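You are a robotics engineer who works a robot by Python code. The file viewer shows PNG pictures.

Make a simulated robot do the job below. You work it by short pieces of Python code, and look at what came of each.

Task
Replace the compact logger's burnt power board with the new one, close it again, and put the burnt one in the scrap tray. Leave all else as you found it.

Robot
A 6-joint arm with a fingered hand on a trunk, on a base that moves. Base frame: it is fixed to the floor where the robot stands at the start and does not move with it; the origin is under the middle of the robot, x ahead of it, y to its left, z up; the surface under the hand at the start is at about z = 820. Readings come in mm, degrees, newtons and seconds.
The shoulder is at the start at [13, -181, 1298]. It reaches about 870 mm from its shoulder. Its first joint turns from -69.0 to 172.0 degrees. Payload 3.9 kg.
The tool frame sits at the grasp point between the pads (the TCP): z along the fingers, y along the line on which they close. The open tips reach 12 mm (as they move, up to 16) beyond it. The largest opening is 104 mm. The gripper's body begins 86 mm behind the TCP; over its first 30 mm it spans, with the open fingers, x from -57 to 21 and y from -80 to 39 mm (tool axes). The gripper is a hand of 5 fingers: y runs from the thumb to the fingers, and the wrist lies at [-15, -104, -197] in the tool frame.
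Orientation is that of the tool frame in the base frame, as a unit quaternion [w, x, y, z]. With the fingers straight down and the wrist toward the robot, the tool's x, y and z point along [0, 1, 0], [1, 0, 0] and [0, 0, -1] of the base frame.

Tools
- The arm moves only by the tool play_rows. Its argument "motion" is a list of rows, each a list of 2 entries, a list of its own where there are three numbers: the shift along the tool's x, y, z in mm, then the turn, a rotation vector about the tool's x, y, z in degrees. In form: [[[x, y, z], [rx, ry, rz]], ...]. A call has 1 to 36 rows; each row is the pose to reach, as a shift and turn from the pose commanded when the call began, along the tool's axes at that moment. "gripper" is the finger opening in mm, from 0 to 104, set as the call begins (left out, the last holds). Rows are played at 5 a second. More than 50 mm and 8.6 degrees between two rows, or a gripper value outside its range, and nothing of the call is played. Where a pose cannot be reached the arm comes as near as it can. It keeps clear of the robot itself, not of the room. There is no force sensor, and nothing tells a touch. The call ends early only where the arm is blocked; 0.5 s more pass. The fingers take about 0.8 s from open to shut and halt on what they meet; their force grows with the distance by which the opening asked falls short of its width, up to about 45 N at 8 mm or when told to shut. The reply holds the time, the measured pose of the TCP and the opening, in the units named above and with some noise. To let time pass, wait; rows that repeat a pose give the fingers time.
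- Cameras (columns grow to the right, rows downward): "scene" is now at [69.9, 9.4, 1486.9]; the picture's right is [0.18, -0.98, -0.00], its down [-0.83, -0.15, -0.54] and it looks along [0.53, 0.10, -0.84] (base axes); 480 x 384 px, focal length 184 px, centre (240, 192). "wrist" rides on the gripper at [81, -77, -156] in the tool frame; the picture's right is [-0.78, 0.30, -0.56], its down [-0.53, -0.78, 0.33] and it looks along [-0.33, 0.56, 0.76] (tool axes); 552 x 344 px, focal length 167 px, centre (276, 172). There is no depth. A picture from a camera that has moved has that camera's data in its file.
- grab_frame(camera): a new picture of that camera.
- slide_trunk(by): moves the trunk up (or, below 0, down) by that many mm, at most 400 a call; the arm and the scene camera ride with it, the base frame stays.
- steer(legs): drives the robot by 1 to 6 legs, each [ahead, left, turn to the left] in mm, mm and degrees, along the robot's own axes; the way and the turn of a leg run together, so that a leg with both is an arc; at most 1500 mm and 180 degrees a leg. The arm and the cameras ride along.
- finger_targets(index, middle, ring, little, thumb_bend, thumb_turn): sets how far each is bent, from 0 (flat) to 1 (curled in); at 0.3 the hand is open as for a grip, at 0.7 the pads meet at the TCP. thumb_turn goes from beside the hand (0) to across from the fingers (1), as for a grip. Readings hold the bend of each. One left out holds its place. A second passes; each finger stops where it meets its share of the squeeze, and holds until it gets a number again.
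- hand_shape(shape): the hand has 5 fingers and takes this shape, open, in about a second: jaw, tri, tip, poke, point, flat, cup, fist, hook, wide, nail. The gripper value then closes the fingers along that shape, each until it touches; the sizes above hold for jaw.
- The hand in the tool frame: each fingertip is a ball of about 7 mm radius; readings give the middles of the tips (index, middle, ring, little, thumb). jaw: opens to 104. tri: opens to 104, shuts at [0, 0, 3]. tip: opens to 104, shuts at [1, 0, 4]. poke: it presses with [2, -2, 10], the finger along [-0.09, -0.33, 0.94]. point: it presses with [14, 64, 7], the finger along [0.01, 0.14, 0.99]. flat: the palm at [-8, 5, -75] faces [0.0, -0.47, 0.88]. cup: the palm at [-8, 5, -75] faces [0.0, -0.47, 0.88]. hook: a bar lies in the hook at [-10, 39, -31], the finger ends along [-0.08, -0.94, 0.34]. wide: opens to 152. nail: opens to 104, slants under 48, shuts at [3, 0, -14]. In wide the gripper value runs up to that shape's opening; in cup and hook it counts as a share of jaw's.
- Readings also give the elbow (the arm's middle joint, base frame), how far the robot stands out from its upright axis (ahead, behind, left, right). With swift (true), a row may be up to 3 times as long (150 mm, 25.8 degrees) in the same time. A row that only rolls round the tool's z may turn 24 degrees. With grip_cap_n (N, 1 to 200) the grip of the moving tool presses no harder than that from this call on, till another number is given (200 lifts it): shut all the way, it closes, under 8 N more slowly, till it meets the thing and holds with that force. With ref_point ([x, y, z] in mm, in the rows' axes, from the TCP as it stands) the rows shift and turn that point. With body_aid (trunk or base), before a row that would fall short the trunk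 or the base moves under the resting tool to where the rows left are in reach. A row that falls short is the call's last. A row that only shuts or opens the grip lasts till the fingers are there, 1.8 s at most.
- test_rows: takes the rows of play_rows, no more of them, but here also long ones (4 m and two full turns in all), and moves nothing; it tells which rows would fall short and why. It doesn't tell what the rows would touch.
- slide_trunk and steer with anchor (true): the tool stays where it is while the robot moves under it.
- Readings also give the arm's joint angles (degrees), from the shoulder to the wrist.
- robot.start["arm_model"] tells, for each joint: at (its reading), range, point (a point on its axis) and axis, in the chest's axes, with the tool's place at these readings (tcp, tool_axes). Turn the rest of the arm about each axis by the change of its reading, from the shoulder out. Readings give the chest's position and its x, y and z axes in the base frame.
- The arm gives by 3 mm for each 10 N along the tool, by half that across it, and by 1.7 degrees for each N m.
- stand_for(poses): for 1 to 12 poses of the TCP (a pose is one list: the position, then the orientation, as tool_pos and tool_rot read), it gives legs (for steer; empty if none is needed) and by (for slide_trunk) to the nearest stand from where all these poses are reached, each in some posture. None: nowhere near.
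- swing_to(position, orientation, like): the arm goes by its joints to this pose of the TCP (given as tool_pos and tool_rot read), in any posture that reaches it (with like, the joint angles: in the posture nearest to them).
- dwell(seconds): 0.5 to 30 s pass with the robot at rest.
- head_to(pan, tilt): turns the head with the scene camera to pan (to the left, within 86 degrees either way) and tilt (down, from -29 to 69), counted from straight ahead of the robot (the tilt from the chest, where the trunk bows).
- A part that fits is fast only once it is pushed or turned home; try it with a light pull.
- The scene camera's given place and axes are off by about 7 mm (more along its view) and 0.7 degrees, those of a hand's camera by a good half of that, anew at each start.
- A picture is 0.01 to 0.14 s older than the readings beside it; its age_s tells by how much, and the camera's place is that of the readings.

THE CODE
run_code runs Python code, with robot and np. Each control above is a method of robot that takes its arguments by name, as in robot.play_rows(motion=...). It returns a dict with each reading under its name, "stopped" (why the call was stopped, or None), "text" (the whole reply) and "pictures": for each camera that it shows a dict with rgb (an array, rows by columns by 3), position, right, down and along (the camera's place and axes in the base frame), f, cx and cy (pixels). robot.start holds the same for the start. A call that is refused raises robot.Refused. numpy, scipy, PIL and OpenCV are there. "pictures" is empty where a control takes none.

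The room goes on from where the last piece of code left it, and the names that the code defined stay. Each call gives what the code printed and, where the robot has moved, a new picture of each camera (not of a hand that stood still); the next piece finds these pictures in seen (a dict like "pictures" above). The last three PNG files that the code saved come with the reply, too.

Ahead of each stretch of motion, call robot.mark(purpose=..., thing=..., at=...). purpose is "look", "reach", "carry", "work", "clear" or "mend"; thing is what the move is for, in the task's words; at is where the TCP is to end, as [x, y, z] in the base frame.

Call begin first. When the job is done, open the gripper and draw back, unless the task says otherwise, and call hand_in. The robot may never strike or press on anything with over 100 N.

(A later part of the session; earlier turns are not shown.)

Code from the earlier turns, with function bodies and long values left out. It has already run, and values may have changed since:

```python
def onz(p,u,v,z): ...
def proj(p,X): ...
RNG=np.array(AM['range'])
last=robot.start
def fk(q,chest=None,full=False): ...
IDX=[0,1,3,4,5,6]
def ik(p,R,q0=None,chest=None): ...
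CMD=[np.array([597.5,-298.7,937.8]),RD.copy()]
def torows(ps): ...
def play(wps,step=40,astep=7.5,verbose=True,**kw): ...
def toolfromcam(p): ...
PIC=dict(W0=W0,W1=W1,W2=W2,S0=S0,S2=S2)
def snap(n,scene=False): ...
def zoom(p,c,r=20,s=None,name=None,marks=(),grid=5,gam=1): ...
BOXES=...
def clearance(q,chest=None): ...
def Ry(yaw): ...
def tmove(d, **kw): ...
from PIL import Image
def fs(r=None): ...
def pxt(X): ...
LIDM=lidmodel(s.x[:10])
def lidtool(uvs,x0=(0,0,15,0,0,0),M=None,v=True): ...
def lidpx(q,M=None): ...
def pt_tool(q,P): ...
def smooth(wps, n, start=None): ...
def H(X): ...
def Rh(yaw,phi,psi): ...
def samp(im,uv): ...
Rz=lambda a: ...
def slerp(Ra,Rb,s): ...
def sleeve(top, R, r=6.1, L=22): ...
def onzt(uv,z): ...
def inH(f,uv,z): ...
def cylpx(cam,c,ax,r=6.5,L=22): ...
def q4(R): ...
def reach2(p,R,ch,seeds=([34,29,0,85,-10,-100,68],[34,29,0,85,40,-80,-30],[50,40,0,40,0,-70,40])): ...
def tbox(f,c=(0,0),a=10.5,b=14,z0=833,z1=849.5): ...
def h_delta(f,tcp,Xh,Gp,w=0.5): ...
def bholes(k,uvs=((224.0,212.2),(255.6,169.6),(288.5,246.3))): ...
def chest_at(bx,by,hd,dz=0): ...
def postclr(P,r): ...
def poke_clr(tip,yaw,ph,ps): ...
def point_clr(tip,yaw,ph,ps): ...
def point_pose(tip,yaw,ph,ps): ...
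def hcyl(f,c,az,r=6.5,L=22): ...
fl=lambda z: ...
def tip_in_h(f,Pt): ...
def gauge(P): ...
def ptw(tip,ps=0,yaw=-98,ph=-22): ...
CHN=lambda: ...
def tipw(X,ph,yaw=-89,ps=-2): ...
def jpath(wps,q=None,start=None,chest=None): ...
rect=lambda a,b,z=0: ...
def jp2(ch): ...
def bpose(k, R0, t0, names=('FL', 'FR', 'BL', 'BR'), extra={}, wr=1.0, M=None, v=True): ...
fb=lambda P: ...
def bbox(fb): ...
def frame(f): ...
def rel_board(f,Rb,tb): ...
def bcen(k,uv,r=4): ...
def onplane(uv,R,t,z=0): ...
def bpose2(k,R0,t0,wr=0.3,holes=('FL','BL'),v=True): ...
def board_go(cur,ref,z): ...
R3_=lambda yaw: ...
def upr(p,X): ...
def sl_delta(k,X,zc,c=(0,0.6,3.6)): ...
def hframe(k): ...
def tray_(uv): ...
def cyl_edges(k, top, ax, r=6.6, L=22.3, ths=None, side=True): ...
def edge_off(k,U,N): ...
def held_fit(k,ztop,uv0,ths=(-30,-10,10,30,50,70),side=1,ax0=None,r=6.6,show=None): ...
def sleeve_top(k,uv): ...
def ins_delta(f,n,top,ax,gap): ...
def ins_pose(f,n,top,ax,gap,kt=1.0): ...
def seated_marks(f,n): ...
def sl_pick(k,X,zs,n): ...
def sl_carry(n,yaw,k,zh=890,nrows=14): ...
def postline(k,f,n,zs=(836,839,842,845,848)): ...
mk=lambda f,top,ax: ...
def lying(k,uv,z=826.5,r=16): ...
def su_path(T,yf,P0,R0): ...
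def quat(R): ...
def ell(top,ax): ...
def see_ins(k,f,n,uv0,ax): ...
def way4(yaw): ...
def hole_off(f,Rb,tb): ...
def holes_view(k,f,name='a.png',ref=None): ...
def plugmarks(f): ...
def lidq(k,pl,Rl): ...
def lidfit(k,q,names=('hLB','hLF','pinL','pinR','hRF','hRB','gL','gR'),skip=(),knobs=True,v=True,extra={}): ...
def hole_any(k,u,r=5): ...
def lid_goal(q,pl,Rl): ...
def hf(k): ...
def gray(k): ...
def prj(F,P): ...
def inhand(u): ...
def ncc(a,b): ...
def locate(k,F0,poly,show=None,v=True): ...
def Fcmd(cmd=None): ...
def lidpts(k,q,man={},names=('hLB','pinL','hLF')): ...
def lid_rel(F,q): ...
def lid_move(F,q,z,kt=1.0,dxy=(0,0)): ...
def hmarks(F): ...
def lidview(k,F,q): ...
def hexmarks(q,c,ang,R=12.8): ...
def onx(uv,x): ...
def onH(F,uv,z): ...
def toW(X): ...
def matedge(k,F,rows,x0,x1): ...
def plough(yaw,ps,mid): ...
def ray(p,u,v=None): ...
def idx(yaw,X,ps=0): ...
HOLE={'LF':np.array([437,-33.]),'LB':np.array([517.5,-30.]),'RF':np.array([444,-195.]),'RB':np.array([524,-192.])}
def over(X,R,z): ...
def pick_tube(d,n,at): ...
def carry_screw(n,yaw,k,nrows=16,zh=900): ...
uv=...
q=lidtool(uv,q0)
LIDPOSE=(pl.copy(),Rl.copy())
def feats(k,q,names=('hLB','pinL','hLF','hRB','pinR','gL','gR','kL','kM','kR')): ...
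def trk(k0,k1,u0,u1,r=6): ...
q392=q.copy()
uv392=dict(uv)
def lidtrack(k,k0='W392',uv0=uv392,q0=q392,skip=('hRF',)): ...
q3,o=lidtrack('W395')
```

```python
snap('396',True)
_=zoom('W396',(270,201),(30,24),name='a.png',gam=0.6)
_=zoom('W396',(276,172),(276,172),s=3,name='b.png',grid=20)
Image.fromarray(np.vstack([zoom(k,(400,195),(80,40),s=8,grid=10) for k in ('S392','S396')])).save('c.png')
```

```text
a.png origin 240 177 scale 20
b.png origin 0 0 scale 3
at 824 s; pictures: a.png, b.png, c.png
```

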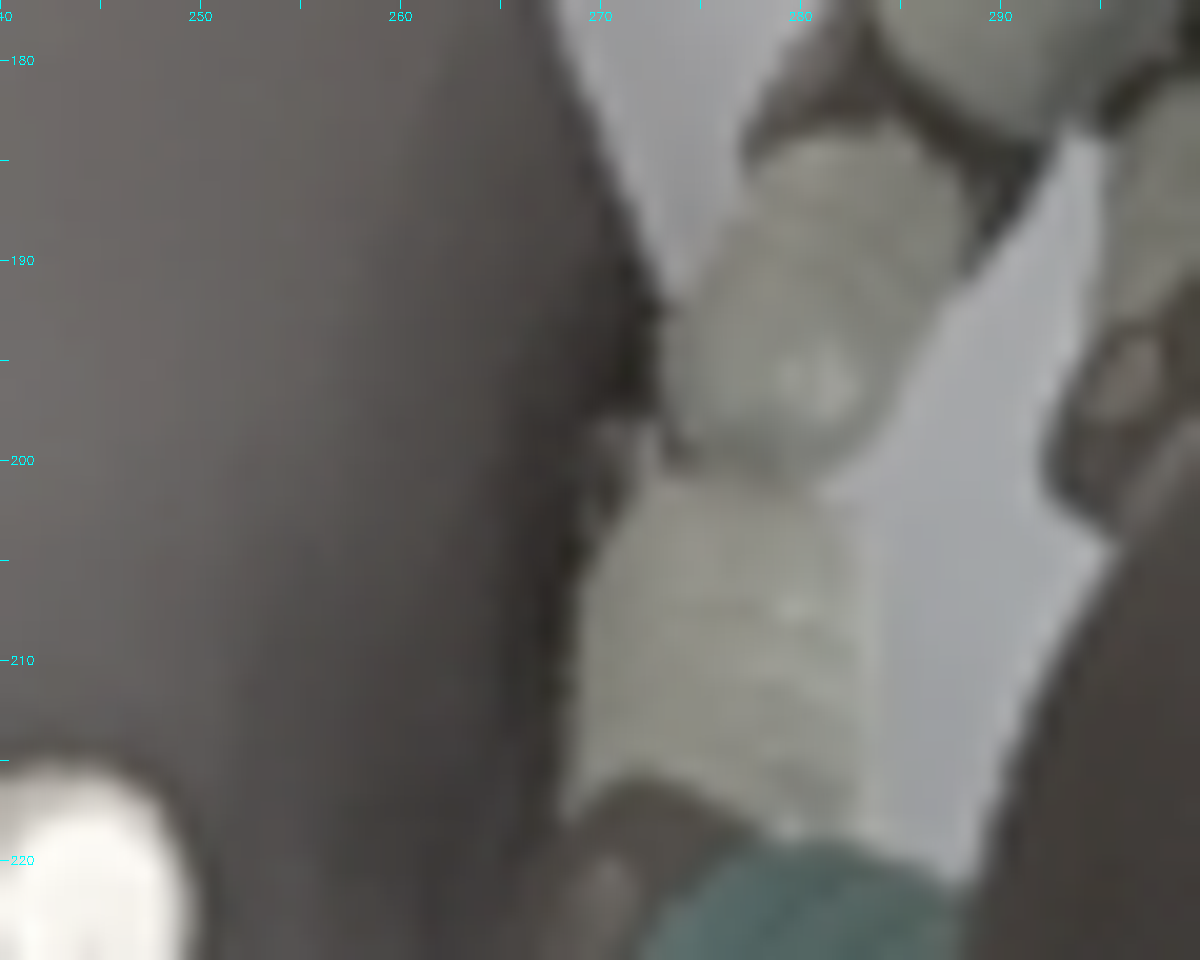

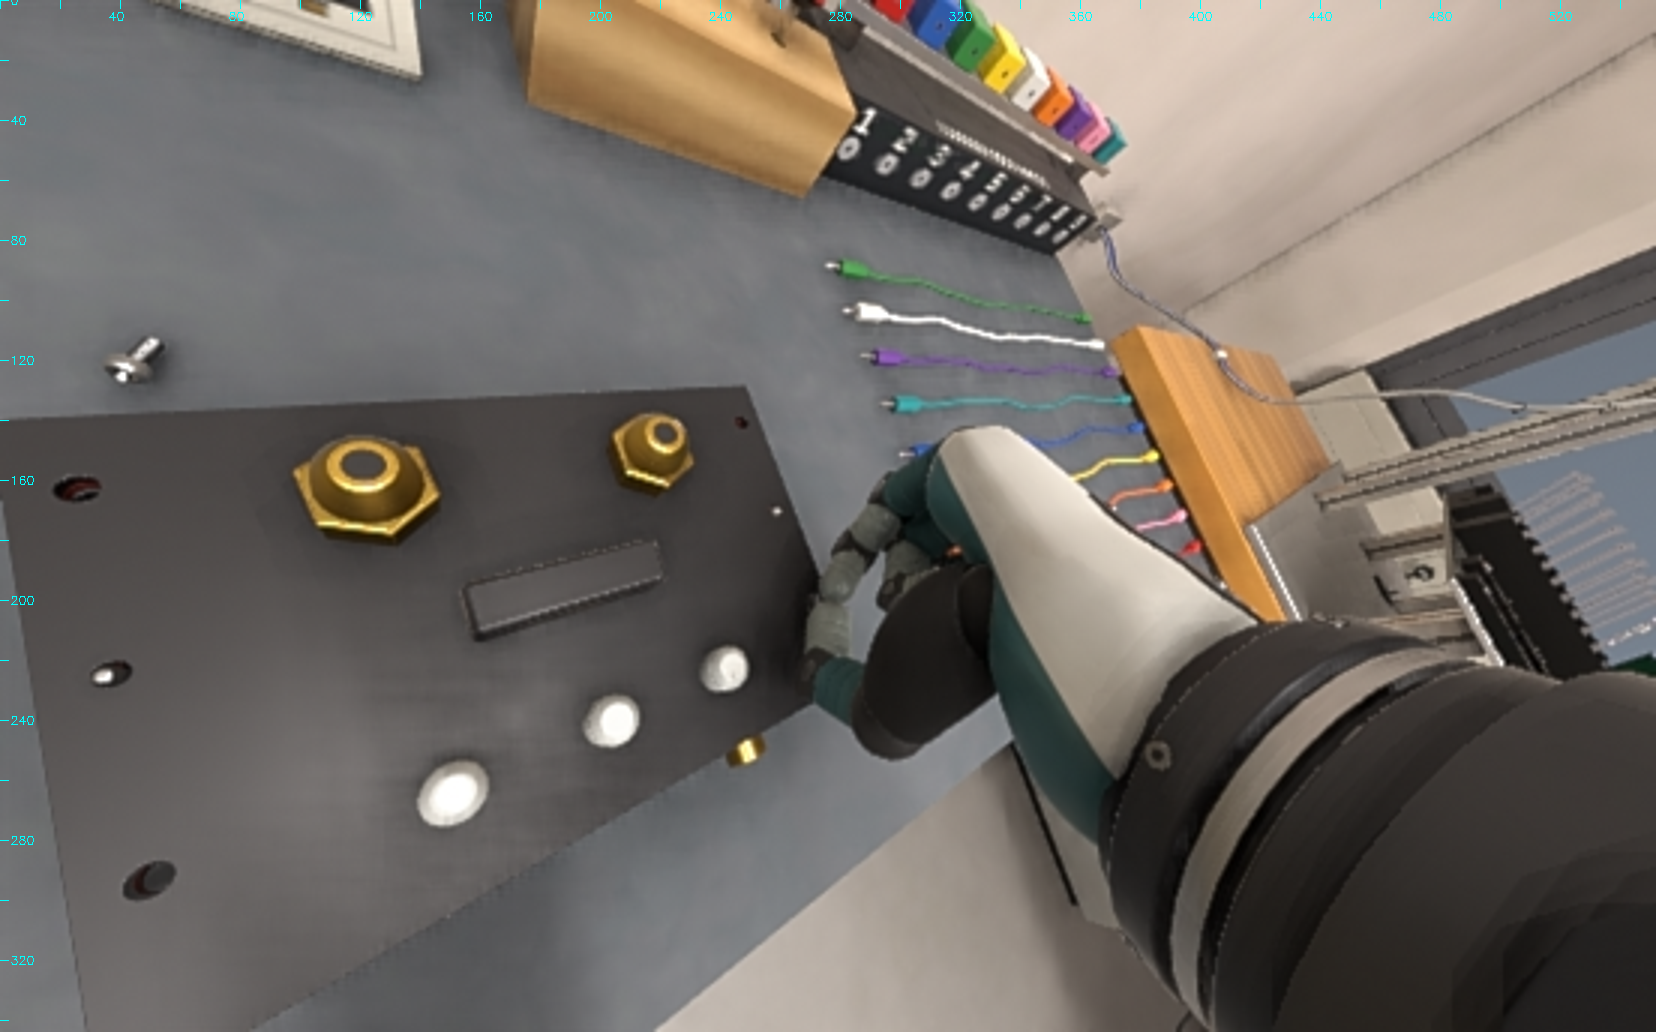

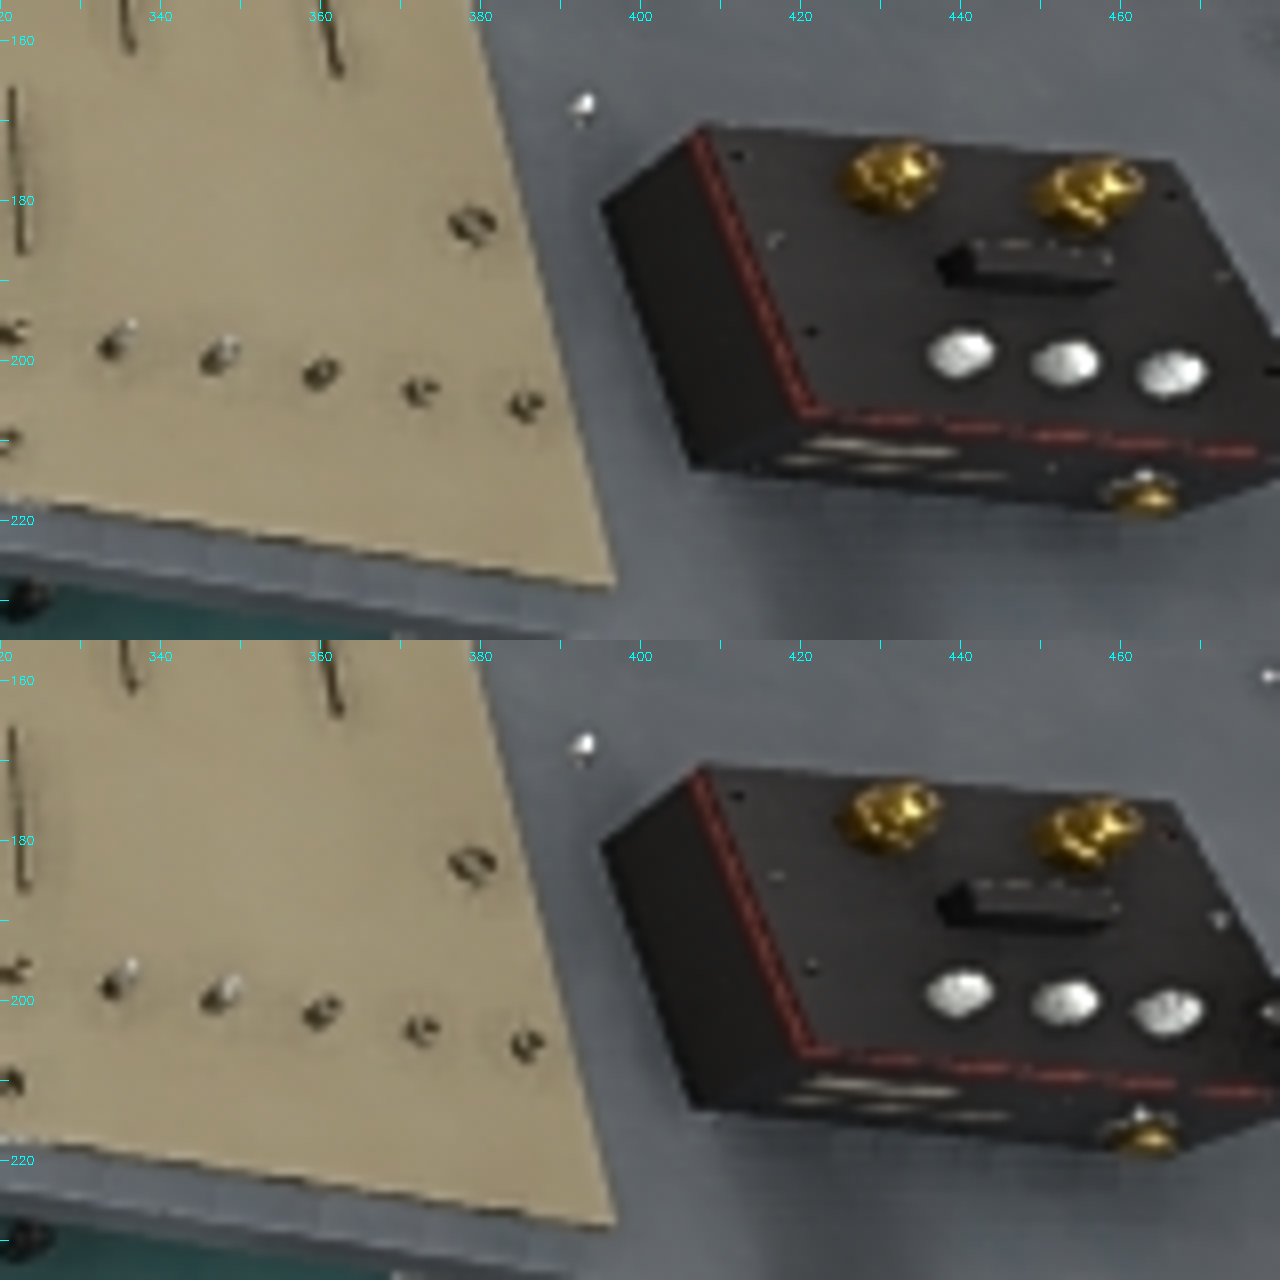

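```python
X=onz(PIC['S396'],478.5,159.5,822); print(X,proj(PIC['W396'],X))
print(proj(PIC['S396'],np.r_[HOLE['RF'],882]),proj(PIC['S396'],np.r_[HOLE['RF'],889]),proj(PIC['S396'],np.r_[HOLE['RB'],882]))
Image.fromarray(np.hstack([zoom(k,(460,180),(20,35),s=14,grid=10,gam=.7) for k in ('S392','S396')])).save('c.png')
```

```text
[ 695.11 -371.1   822.  ] [281.99  85.06]
[473.36 202.24] [475.9  201.19] [460.99 180.16]
at 824 s; pictures: c.png
```

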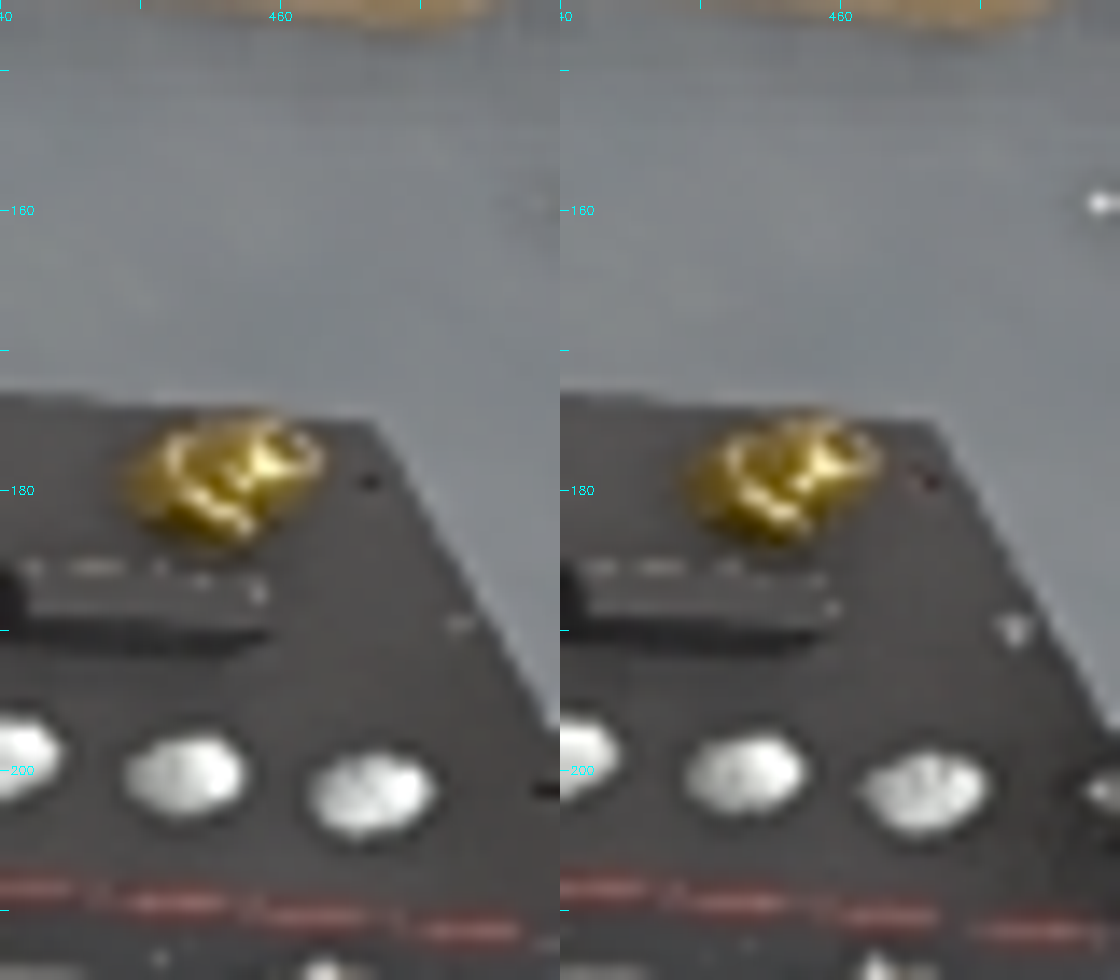

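```python
robot.mark(purpose='clear',thing='screw',at=[447,-198,905])
tmove([(0,0,-2),(0,0,-7),(0,0,-14),(0,0,-22)],gripper=17); fs(); snap('397')
q3,o=lidtrack('W397'); h=lidpx(q3)['hRF']; print(h)
_=zoom('W397',h,(16,13),name='a.png',gam=0.7,marks=[pxt(pt_tool(q3,np.array(LIDM['hRF'])+[0,0,z]))[0] for z in (0,3.2,8.7)])
```

```text
t 825.4 stop None pos [ 447.5 -199.4  904.9] err [-0.7  1.5  0.7] rerr [-0.1 -0.3 -0.1] w 17.3 q [11.3, 62.7, 0.0, 87.0, 36.6, -68.6, 44.9]
t 825.4 p [447.5, -199.4, 904.9] w 17.3 bend [0.72, 0.93, 0.95, 0.96, 0.5, 1.0] I [  2.8  17.1 -13.6] M [ -9.1  -4.2 -47.8] T [  2.6 -16.5 -14.6]
in tool [ 82.5 -40.5  23.2] rot [ 0.1  0.5 47. ] res 0.4
[261.57 205.76]
a.png origin 246 193 scale 38
at 825 s; pictures: scene, wrist, a.png
```

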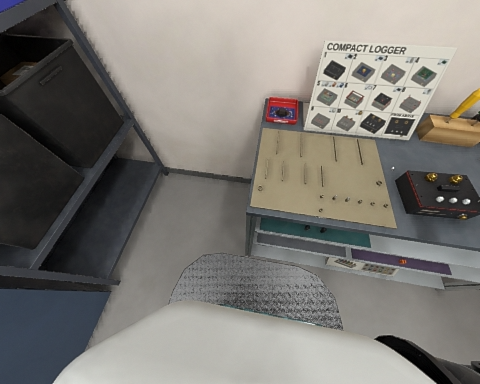

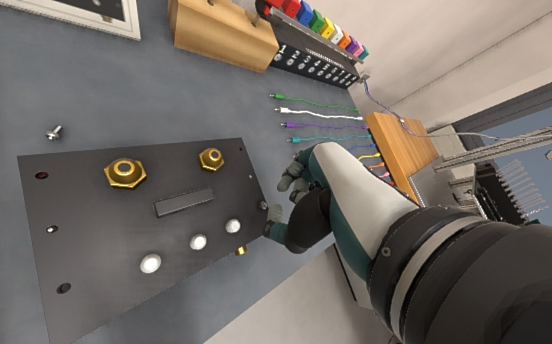

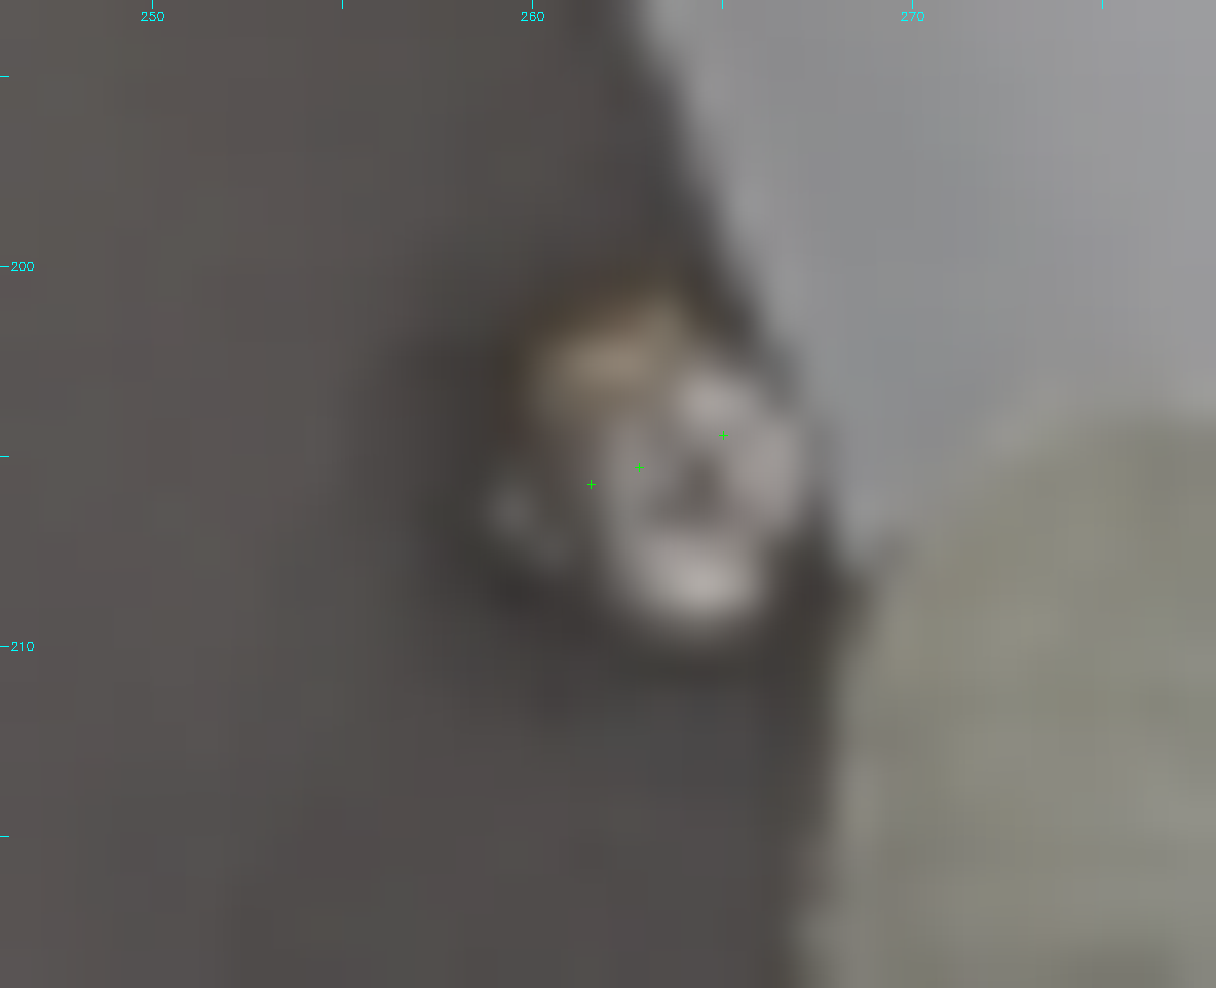

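```python
for k in ('W389','W390a'):
    p,R=toolfromcam(PIC[k]); print(k,p.round(1),np.degrees(np.arctan2(R[1,1],R[0,1])).round(1))
T1=np.array([419.7,159.9]); T2=np.array([419.8,201.1])
def to_tube(T,yaw,nrows=16,go=False,k=None,pre=()):
    R=Ry(yaw); p0,R0=CMD[0].copy(),CMD[1].copy(); tg=over(T,R,851); u=tg-p0; u[2]=0; L=np.linalg.norm(u); u/=L
    w=list(pre)+[(np.r_[p0[:2]+u[:2]*25+[4,0],920],slerp(R0,R,.05)),(np.r_[p0[:2]+u[:2]*L*.5+[10,0],922],slerp(R0,R,.4)),(np.r_[tg[:2]-u[:2]*45+[8,0],895],slerp(R0,R,.9)),(np.r_[tg[:2]-u[:2]*6,866],R),(tg,R)]
    sm=smooth(w,nrows); o=jpath(w); t=robot.test_rows(motion=torows([(a,b) for a,b,_ in sm]+[(tg-[0,0,18],R)]))['text']; print(t.split('\n')[0],max(x[0] for x in o),max(x[1][1] for x in o))
    if go and t.startswith('every'):
        robot.mark(purpose='reach',thing='screw',at=[float(tg[0]),float(tg[1]),833.])
        play(sm,astep=8.4); fs(); snap(k); print(toolfromcam(PIC['W'+k])[0].round(1))
        zoom('W'+k,(268,203),(16,14),gam=0.7,name='a.png',marks=[proj(PIC['W'+k],np.r_[T,842.5])])
for y in (-8,-15,-22): to_tube(T1,y)
```

```text
W389 [420.5 113.2 849.6] -29.9
W390a [420.3 115.3 834.6] -29.9
every row is in reach 0.0 65
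every row is in reach 0.0 64
every row is in reach 0.0 63
at 825 s; pictures: scene, wrist
```

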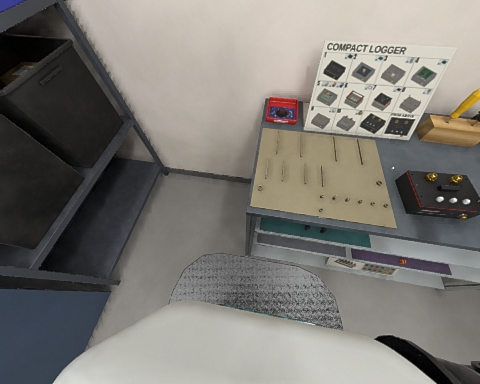

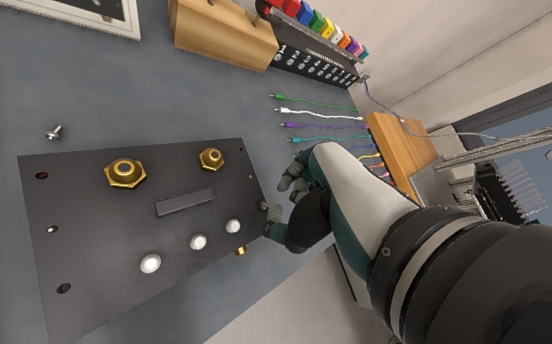

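```python
to_tube(T1,-25,go=True,k='398')
```

```text
every row is in reach 0.0 63
t 829.0 stop None pos [419.  155.6 851.3] err [-1.1 -0.9  0.3] rerr [-0.3 -0.4 -0.2] w 17.3 q [7.1, 2.0, 0.0, 123.4, -13.5, -92.5, 20.9]
t 829.0 p [419.0, 155.6, 851.3] w 17.3 bend [0.72, 0.93, 0.95, 0.96, 0.5, 1.0] I [  2.8  17.1 -13.6] M [ -9.1  -4.2 -47.8] T [  2.6 -16.5 -14.6]
[418.4 156.1 849.8]
a.png origin 252 189 scale 35
at 829 s; pictures: scene, wrist, a.png
```

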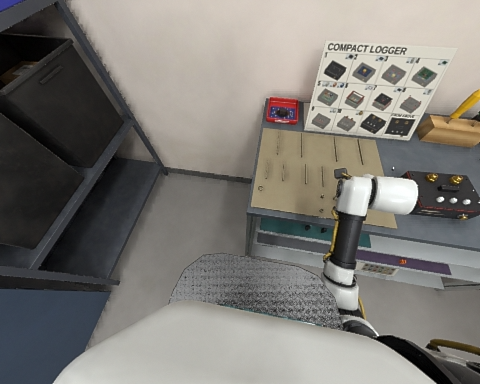

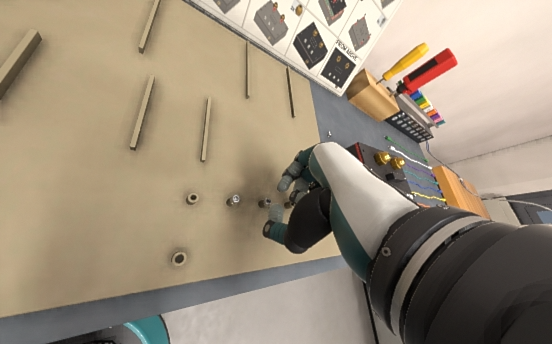

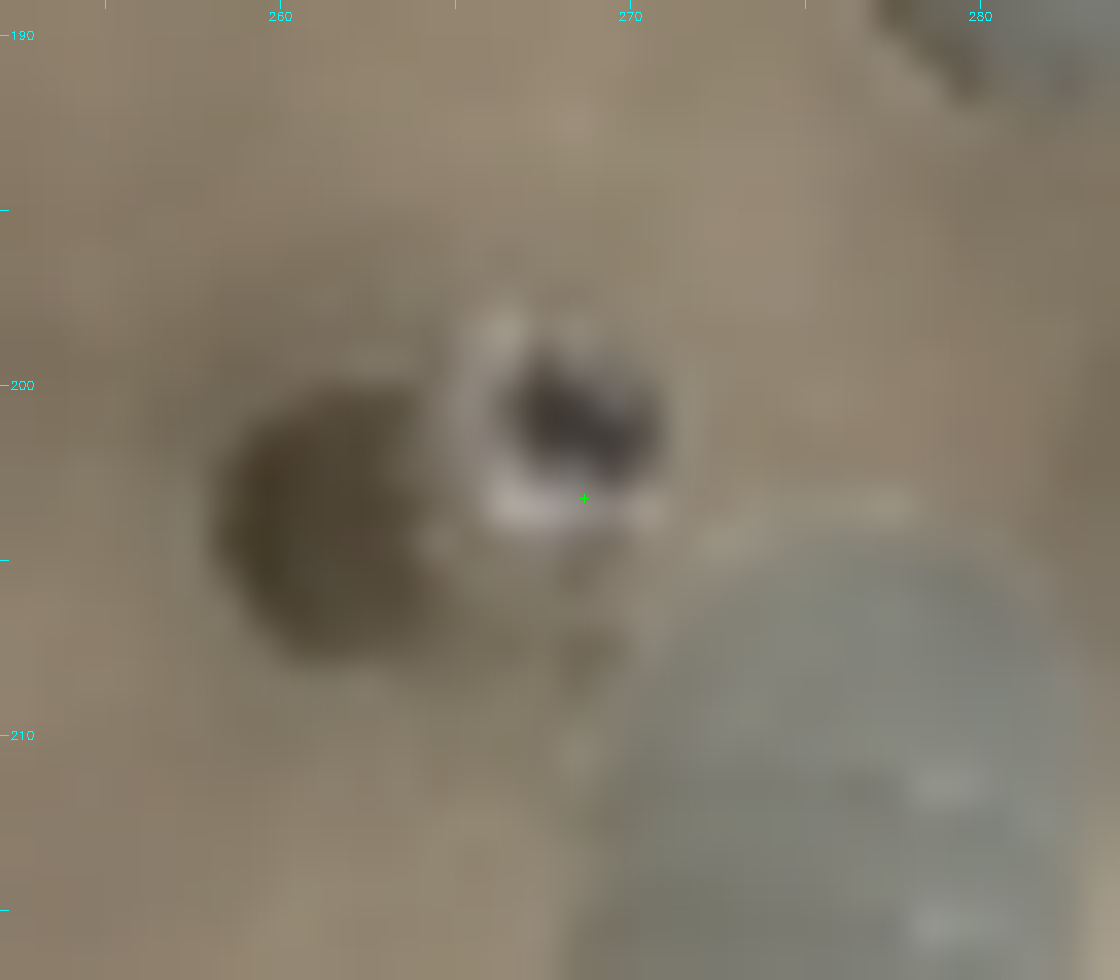

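```python
for z in (8,9,10): print(z,onzt((268.2,201.3),z).round(1))
print(onz(PIC['W398'],268.2,201.3,842.5))
for z in (-8,-7,-6): print('390a',z,onzt((275.3,200.5),z).round(1))
Image.fromarray(np.hstack([zoom(k,(267,203),(12,10),s=28,gam=0.8) for k in ('W389','W398')])).save('a.png')
print(CMD[0])
```

```text
8 [ 4.2 -0.5  8. ]
9 [ 3.8 -0.1  9. ]
10 [ 3.3  0.4 10. ]
[421.91 160.43 842.5 ]
390a -8 [ 3.7 -2.8 -8. ]
390a -7 [ 3.2 -2.3 -7. ]
390a -6 [ 2.7 -1.8 -6. ]
[420.11 156.51 851.  ]
at 829 s; pictures: a.png
```

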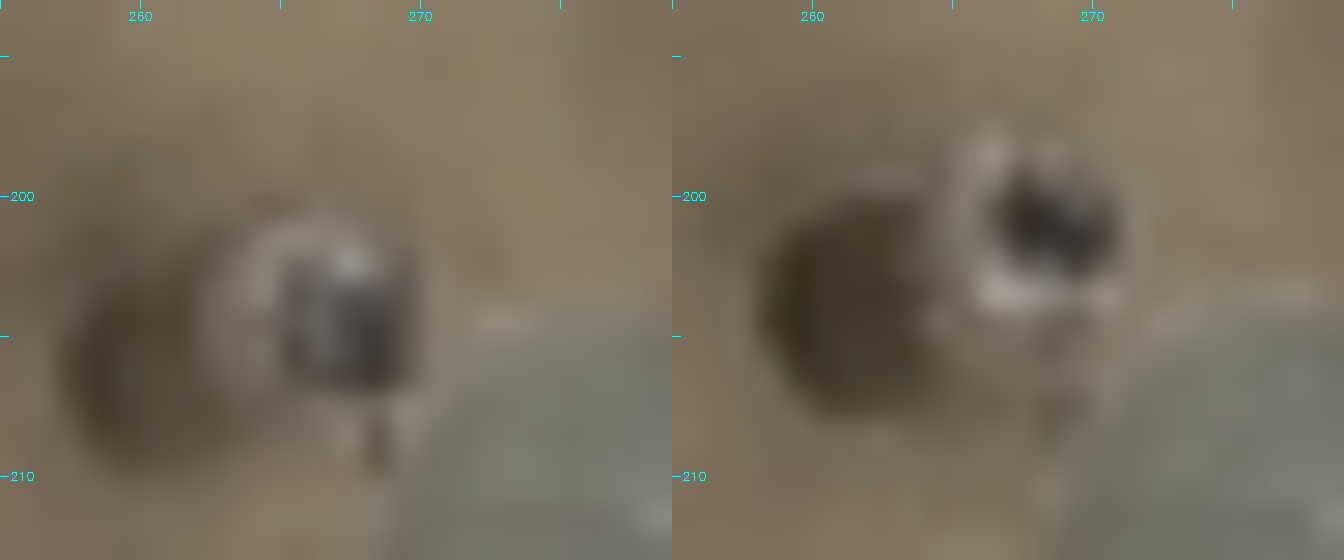

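```python
robot.mark(purpose='reach',thing='screw',at=[422,157,833])
d=CMD[1]@np.array([0.5,2.2,0])+[0,0,-18.2]
pick_tube(d,'399',np.r_[HOLE['LF'],883])
```

```text
t 830.1 stop None pos [421.7 155.1 831.6] err [-0.6 -0.9 -1.2] rerr [-0.2 -0.4 -0.2] w 17.3 q [5.7, 2.2, 0.0, 121.0, -13.3, -88.8, 22.0]
[421.1 155.6 831.6]
t 831.9 stop None pos [420.4 155.5 833. ] err [-1.9 -0.5  0.2] rerr [-0.2 -0.5 -0.2] w 2.6 q [5.6, 2.3, 0.0, 121.1, -13.3, -88.9, 22.0]
t 831.9 p [420.4, 155.5, 833.0] w 2.6 bend [0.76, 0.96, 0.98, 0.99, 0.5, 1.0] I [  3.8   6.5 -13.3] M [ -9.6  -4.1 -51.2] T [  3.1 -13.2 -14.9]
t 833.6 stop None pos [421.3 155.3 855.9] err [-1.  -0.7 -0.9] rerr [-0.2 -0.5 -0.2] w 0.0 q [8.0, 2.3, 0.0, 123.6, -13.2, -93.5, 20.8]
t 833.6 p [421.3, 155.3, 855.9] w 0.0 bend [0.77, 1.0, 1.0, 1.0, 1.0, 1.0] I [  4.8   1.2 -16.3] M [ -9.6  -2.9 -57.8] T [  3.2 -10.5 -15.8]
at 834 s; pictures: scene, wrist, a.png
```

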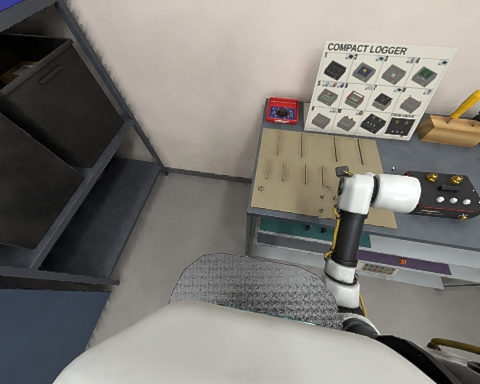

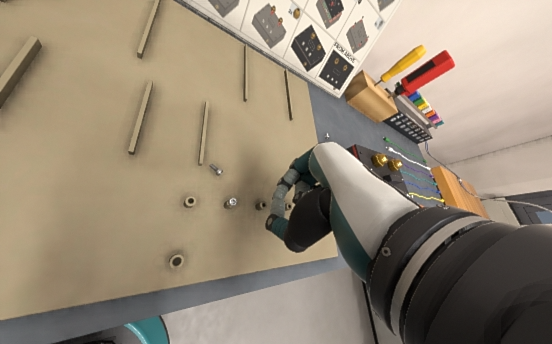

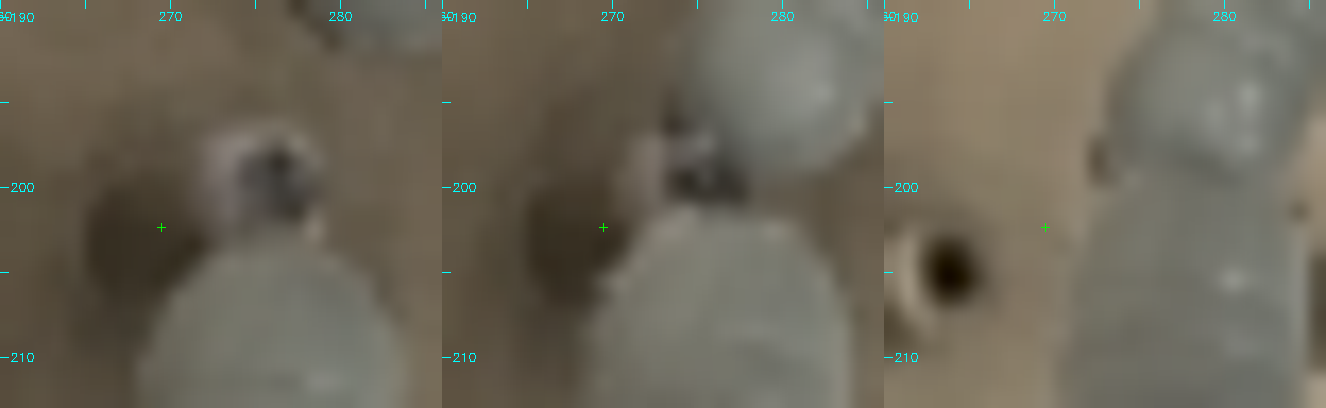

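```python
snap('400',True)
_=zoom('W400',(216,168),(16,13),name='a.png')
_=zoom('W400',(230,170),(90,70),name='b.png',grid=10)
```

```text
a.png origin 200 155 scale 38
b.png origin 140 100 scale 7
at 834 s; pictures: a.png, b.png
```

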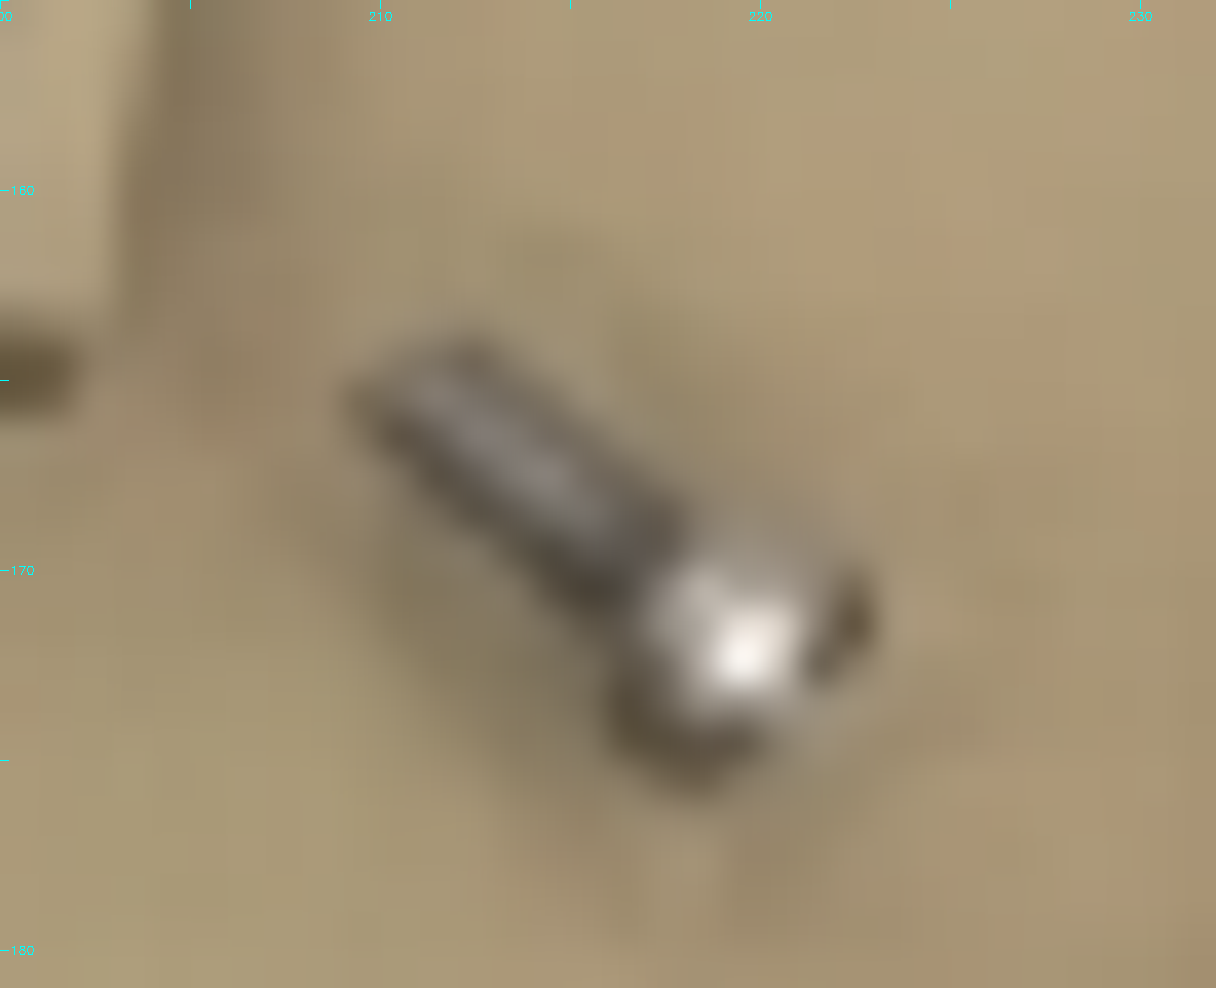

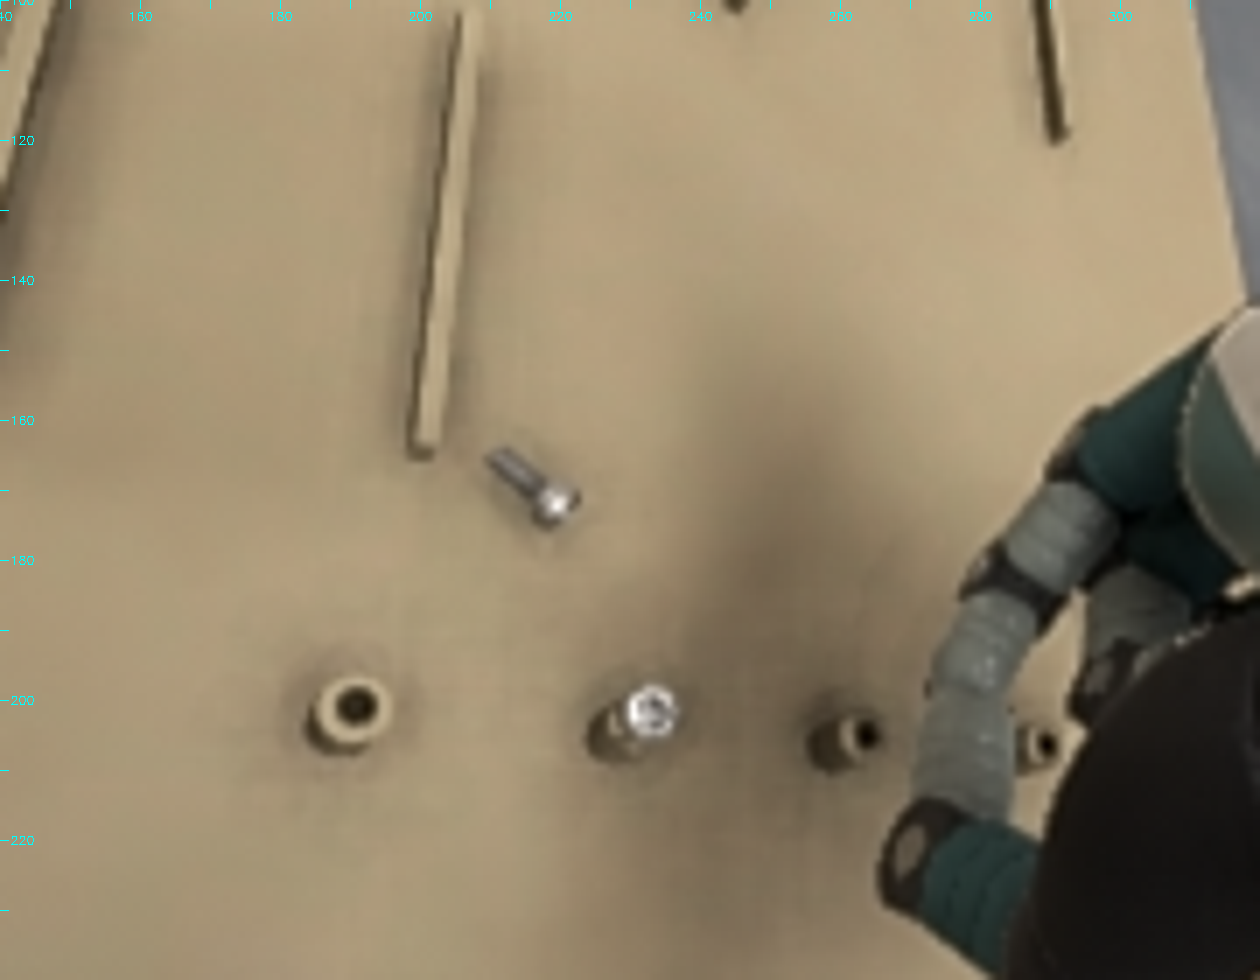

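```python
P=PIC['W400']
AH=onz(P,219.5,172,831.6-1.3); AT=onz(P,211,164.8,830-1.3); print(AH,AT,np.linalg.norm(AH-AT),np.degrees(np.arctan2(*(AT-AH)[1::-1])))
print('rail near end',onz(P,200,164.8,826.7),onz(P,200.3,163.3,831),'far',onz(P,207,102,831))
print('tube2 head',onz(P,233,201.5,841.5),'tube3',onz(P,191,200.8,838),'tube1',onz(P,263.7,205,838))
for k in ('W390a','W390b','W399a','W399b'): print(k,toolfromcam(PIC[k])[0].round(1))
```

```text
[459.64 210.74 830.3 ] [467.49 220.28 828.7 ] 12.45624950793423 50.56393027793356
rail near end [466.15 231.43 826.7 ] [466.07 231.98 831.  ] far [552.2  231.86 831.  ]
tube2 head [424.02 197.99 841.5 ] tube3 [423.1  237.66 838.  ] tube1 [422.81 158.54 838.  ]
W390a [420.3 115.3 834.6]
W390b [420.5 115.2 834.8]
W399a [421.1 155.6 831.6]
W399b [420.8 154.7 833.7]
at 834 s; pictures: none, as the robot has not moved
```

```python
print(RNG, IDX)
R=Rh(-20,80,0); print(R.round(2))
def Rlev(h,phi):  # camera-up hand, tool z heading h, phi from vertical
    return Rh(h-90,phi,0)
print(Rlev(70,80).round(2))
def sf(poses):
    try:
        r=robot.stand_for(poses=[list(map(float,p))+list(map(float,quat(R))) for p,R in poses]); return r['text'].replace('\n',' | ')[:260]
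    except Exception as e: return str(e)[:200]
for n in ('LF','LB'):
    for h in (-75,-85,-100):
        for phi in (70,82):
            R=Rlev(h,phi); p=np.r_[HOLE[n],892]-R@np.array([3,-2.5,-9])
            print(n,h,phi,sf([(p,R),(p+[0,0,20],R)]))
```

```text
[[ -66.  170.]
 [ -23.  147.]
 [   0.    0.]
 [   2.  144.]
 [-164.  164.]
 [-115.  115.]
 [-172.  172.]] [0, 1, 3, 4, 5, 6]
[[ 0.06  0.94  0.34]
 [ 0.16 -0.34  0.93]
 [ 0.98  0.   -0.17]]
[[ 0.06  0.94  0.34]
 [ 0.16 -0.34  0.93]
 [ 0.98  0.   -0.17]]
LF -75 70 legs: [[0.0, 75.0, 0.0]] | by: -100.0
LF -75 82 legs: [] | by: -100.0
LF -85 70 legs: [[0.0, 0.0, 15.0]] | by: -100.0
LF -85 82 legs: [] | by: -300.0
LF -100 70 legs: [[0.0, -75.0, 0.0], [0.0, 0.0, 15.0]] | by: -100.0
LF -100 82 legs: [[0.0, -75.0, 0.0]] | by: -300.0
LB -75 70 legs: [] | by: -200.0
LB -75 82 legs: [] | by: -200.0
LB -85 70 legs: [[0.0, 0.0, 15.0]] | by: -200.0
LB -85 82 legs: [] | by: -300.0
LB -100 70 legs: [[0.0, 0.0, 15.0]] | by: -200.0
LB -100 82 legs: [[450.0, 375.0, 0.0], [0.0, 0.0, -30.0]] | by: -300.0
at 834 s; pictures: scene, wrist
```

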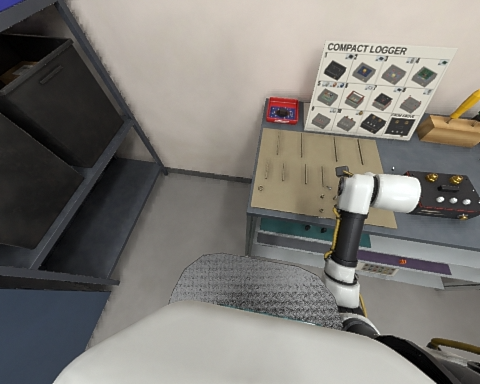

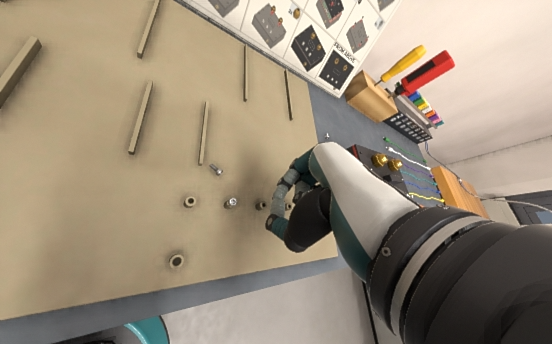

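```python
AM=(AH+ (AT-AH)*0.15)
for y in (140.6,130,155,-175,-39):
    R=Ry(y); p=over(AM,R,822); print('pick',y,sf([(p,R),(p+[0,0,25],R)]))
print(last['chest position'],last['chest axes'])
```

```text
pick 140.6 legs: [[0.0, 0.0, 15.0]] | by: -100.0
pick 130 legs: [[0.0, 0.0, 15.0]] | by: -100.0
pick 155 legs: [[0.0, 0.0, 15.0]] | by: -100.0
pick -175 legs: [[0.0, 0.0, 15.0]] | by: -100.0
pick -39 legs: [[-75.0, 0.0, 0.0]] | by: 0.0
[-25.5, 435.5, 1203.8] [[0.9982, 0.0012, -0.0594], [-0.0011, 1.0, 0.0021], [0.0594, -0.0021, 0.9982]]
at 834 s; pictures: scene, wrist
```

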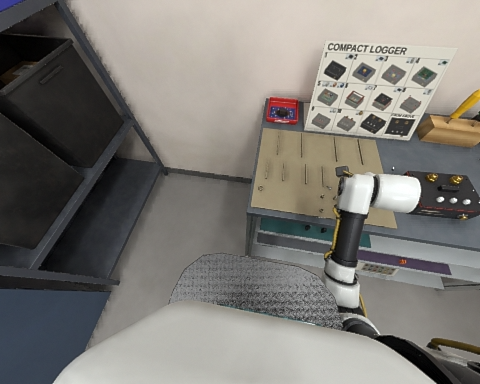

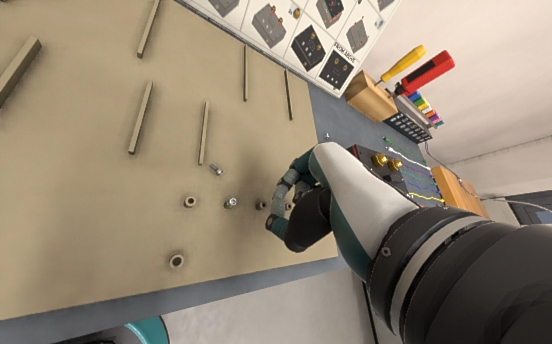

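```python
AMID=AM.copy(); AM=robot.start['arm_model']
print(BOXES)
print(fk(np.array(last['joint angles']))[0],last['tool_pos'])
def chn(bx,by,hd,dz):
    cp=np.array(last['chest position']); cR=np.array(last['chest axes']).T; b=np.array(last['robot x, y, heading'])
    Rb=Rz(hd-b[2]); return (np.array([bx,by,dz])+Rb@(cp-np.r_[b[:2],0]),Rb@cR)
def allik(p,R,ch,n=14):
    rng=np.random.default_rng(0); sols=[]
    for i in range(n):
        s=rng.uniform(RNG[:,0],RNG[:,1]); s[0]=rng.uniform(0,90); s[1]=rng.uniform(0,70)
        q,e=ik(p,R,s,ch)
        if e<0.5 and not any(np.abs(q-x).max()<3 for x in sols): sols.append(q)
    return [(np.round(q[IDX]).astype(int).tolist(),clearance(q,ch)) for q in sols]
Rp=Ry(140.6); pp=over(AMID,Rp,822)
Ri=Rlev(-82,80); pi_=np.r_[HOLE['LF'],892]-Ri@np.array([3,-2.5,-9])
for b in [(-15,434,0,0),(-15,434,0,-100),(-15,434,0,-200),(-15,434,15,-100),(-15,434,15,-200)]:
    ch=chn(*b); print(b,'\n  pick',allik(pp,Rp,ch),'\n  ins',allik(pi_,Ri,ch))
```

```text
{'bench': ([320, -1000, 700], [930, 485, 826]), 'logger': ([402, -205, 820], [545, -12, 884]), 'block': ([750, -357, 820], [832, -165, 889]), 'yellow': ([780, -235, 880], [812, -203, 1016]), 'wall': ([925, -1000, 0], [1200, 1000, 2000])}
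[420.28 158.57 857.21] [421.3, 155.3, 855.9]
(-15, 434, 0, 0) 
  pick [] 
  ins []
(-15, 434, 0, -100) 
  pick [] 
  ins []
(-15, 434, 0, -200) 
  pick [] 
  ins []
(-15, 434, 15, -100) 
  pick [] 
  ins [([-66, 144, 74, -83, 99, 53], (17, 'bench', 10)), ([-63, 146, 99, 102, -97, -104], (23, 'bench', 7))]
(-15, 434, 15, -200) 
  pick [] 
  ins [([-48, 140, 82, -91, 109, 47], (15, 'bench', 10)), ([-45, 140, 107, 97, -110, -108], (18, 'bench', 7))]
at 834 s; pictures: none, as the robot has not moved
```

```python
import time
t0=time.time()
def best(p,R,ch):
    out=[]
    for s in ([30,20,0,80,0,-80,-100],[30,20,0,80,0,-80,100],[50,20,0,50,-60,-90,140],[50,20,0,50,60,-90,-140],[60,10,0,40,100,80,0]):
        q,e=ik(p,R,np.array(s,float),ch)
        if e<0.5:
            m=np.min(np.minimum(q-RNG[:,0],RNG[:,1]-q)[IDX]); out.append((round(m),np.round(q[IDX]).astype(int).tolist(),clearance(q,ch)[0]))
    return max(out) if out else None
for hd in (0,20,45):
  for by in (300,434,560):
    for dz in (0,-150):
        ch=chn(0,by,hd,dz); print(hd,by,dz,'pick',best(pp,Rp,ch),'ins',best(pi_,Ri,ch))
print(time.time()-t0)
```

```text
0 300 0 pick None ins None
0 300 -150 pick None ins None
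0 434 0 pick None ins (0, [32, 8, 51, -70, -112, -172], -28)
0 434 -150 pick None ins None
0 560 0 pick None ins (8, [35, 26, 61, 119, 107, -9], 2)
0 560 -150 pick None ins (5, [39, 25, 61, -64, -108, 167], -50)
20 300 0 pick None ins None
20 300 -150 pick None ins None
20 434 0 pick None ins None
20 434 -150 pick None ins None
20 560 0 pick (0, [12, 59, 85, 91, -115, -116], 69) ins (1, [9, 42, 59, -28, -114, -163], -25)
20 560 -150 pick None ins None
45 300 0 pick None ins None
45 300 -150 pick None ins None
45 434 0 pick None ins None
45 434 -150 pick None ins None
45 560 0 pick None ins None
45 560 -150 pick None ins None
20.078333377838135
at 834 s; pictures: none, as the robot has not moved
```

```python
t0=time.time()
for hd in (0,25):
  for by in (434,520,620,720):
    for dz in (70,140):
        ch=chn(0,by,hd,dz); print(hd,by,dz,'pick',best(pp,Rp,ch),'ins',best(pi_,Ri,ch))
print(time.time()-t0)
```

```text
0 434 70 pick None ins (8, [36, 6, 31, -66, -107, -156], -22)
0 434 140 pick (2, [42, 4, 45, 26, -113, -140], 69) ins None
0 520 70 pick None ins (12, [44, 14, 14, -63, -96, -151], -19)
0 520 140 pick (9, [52, 12, 23, 25, -106, -152], 69) ins None
0 620 70 pick None ins None
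0 620 140 pick None ins None
0 720 70 pick None ins None
0 720 140 pick None ins None
25 434 70 pick (6, [8, 46, 92, 82, -109, -107], 69) ins None
25 434 140 pick (7, [11, 37, 79, 69, -108, -118], 69) ins (6, [17, 24, 37, -35, -109, -145], -15)
25 520 70 pick (10, [3, 56, 83, 89, -105, -118], 69) ins (3, [7, 37, 51, -26, -112, -153], -20)
25 520 140 pick (9, [10, 45, 69, 74, -106, -129], 69) ins (13, [24, 31, 15, -35, -93, -142], -13)
25 620 70 pick (7, [6, 60, 65, 87, -108, -136], 69) ins (21, [18, 42, 23, -28, -90, -151], -19)
25 620 140 pick (8, [20, 48, 43, 66, -107, -150], 69) ins None
25 720 70 pick None ins None
25 720 140 pick None ins None
15.81657075881958
at 834 s; pictures: none, as the robot has not moved
```

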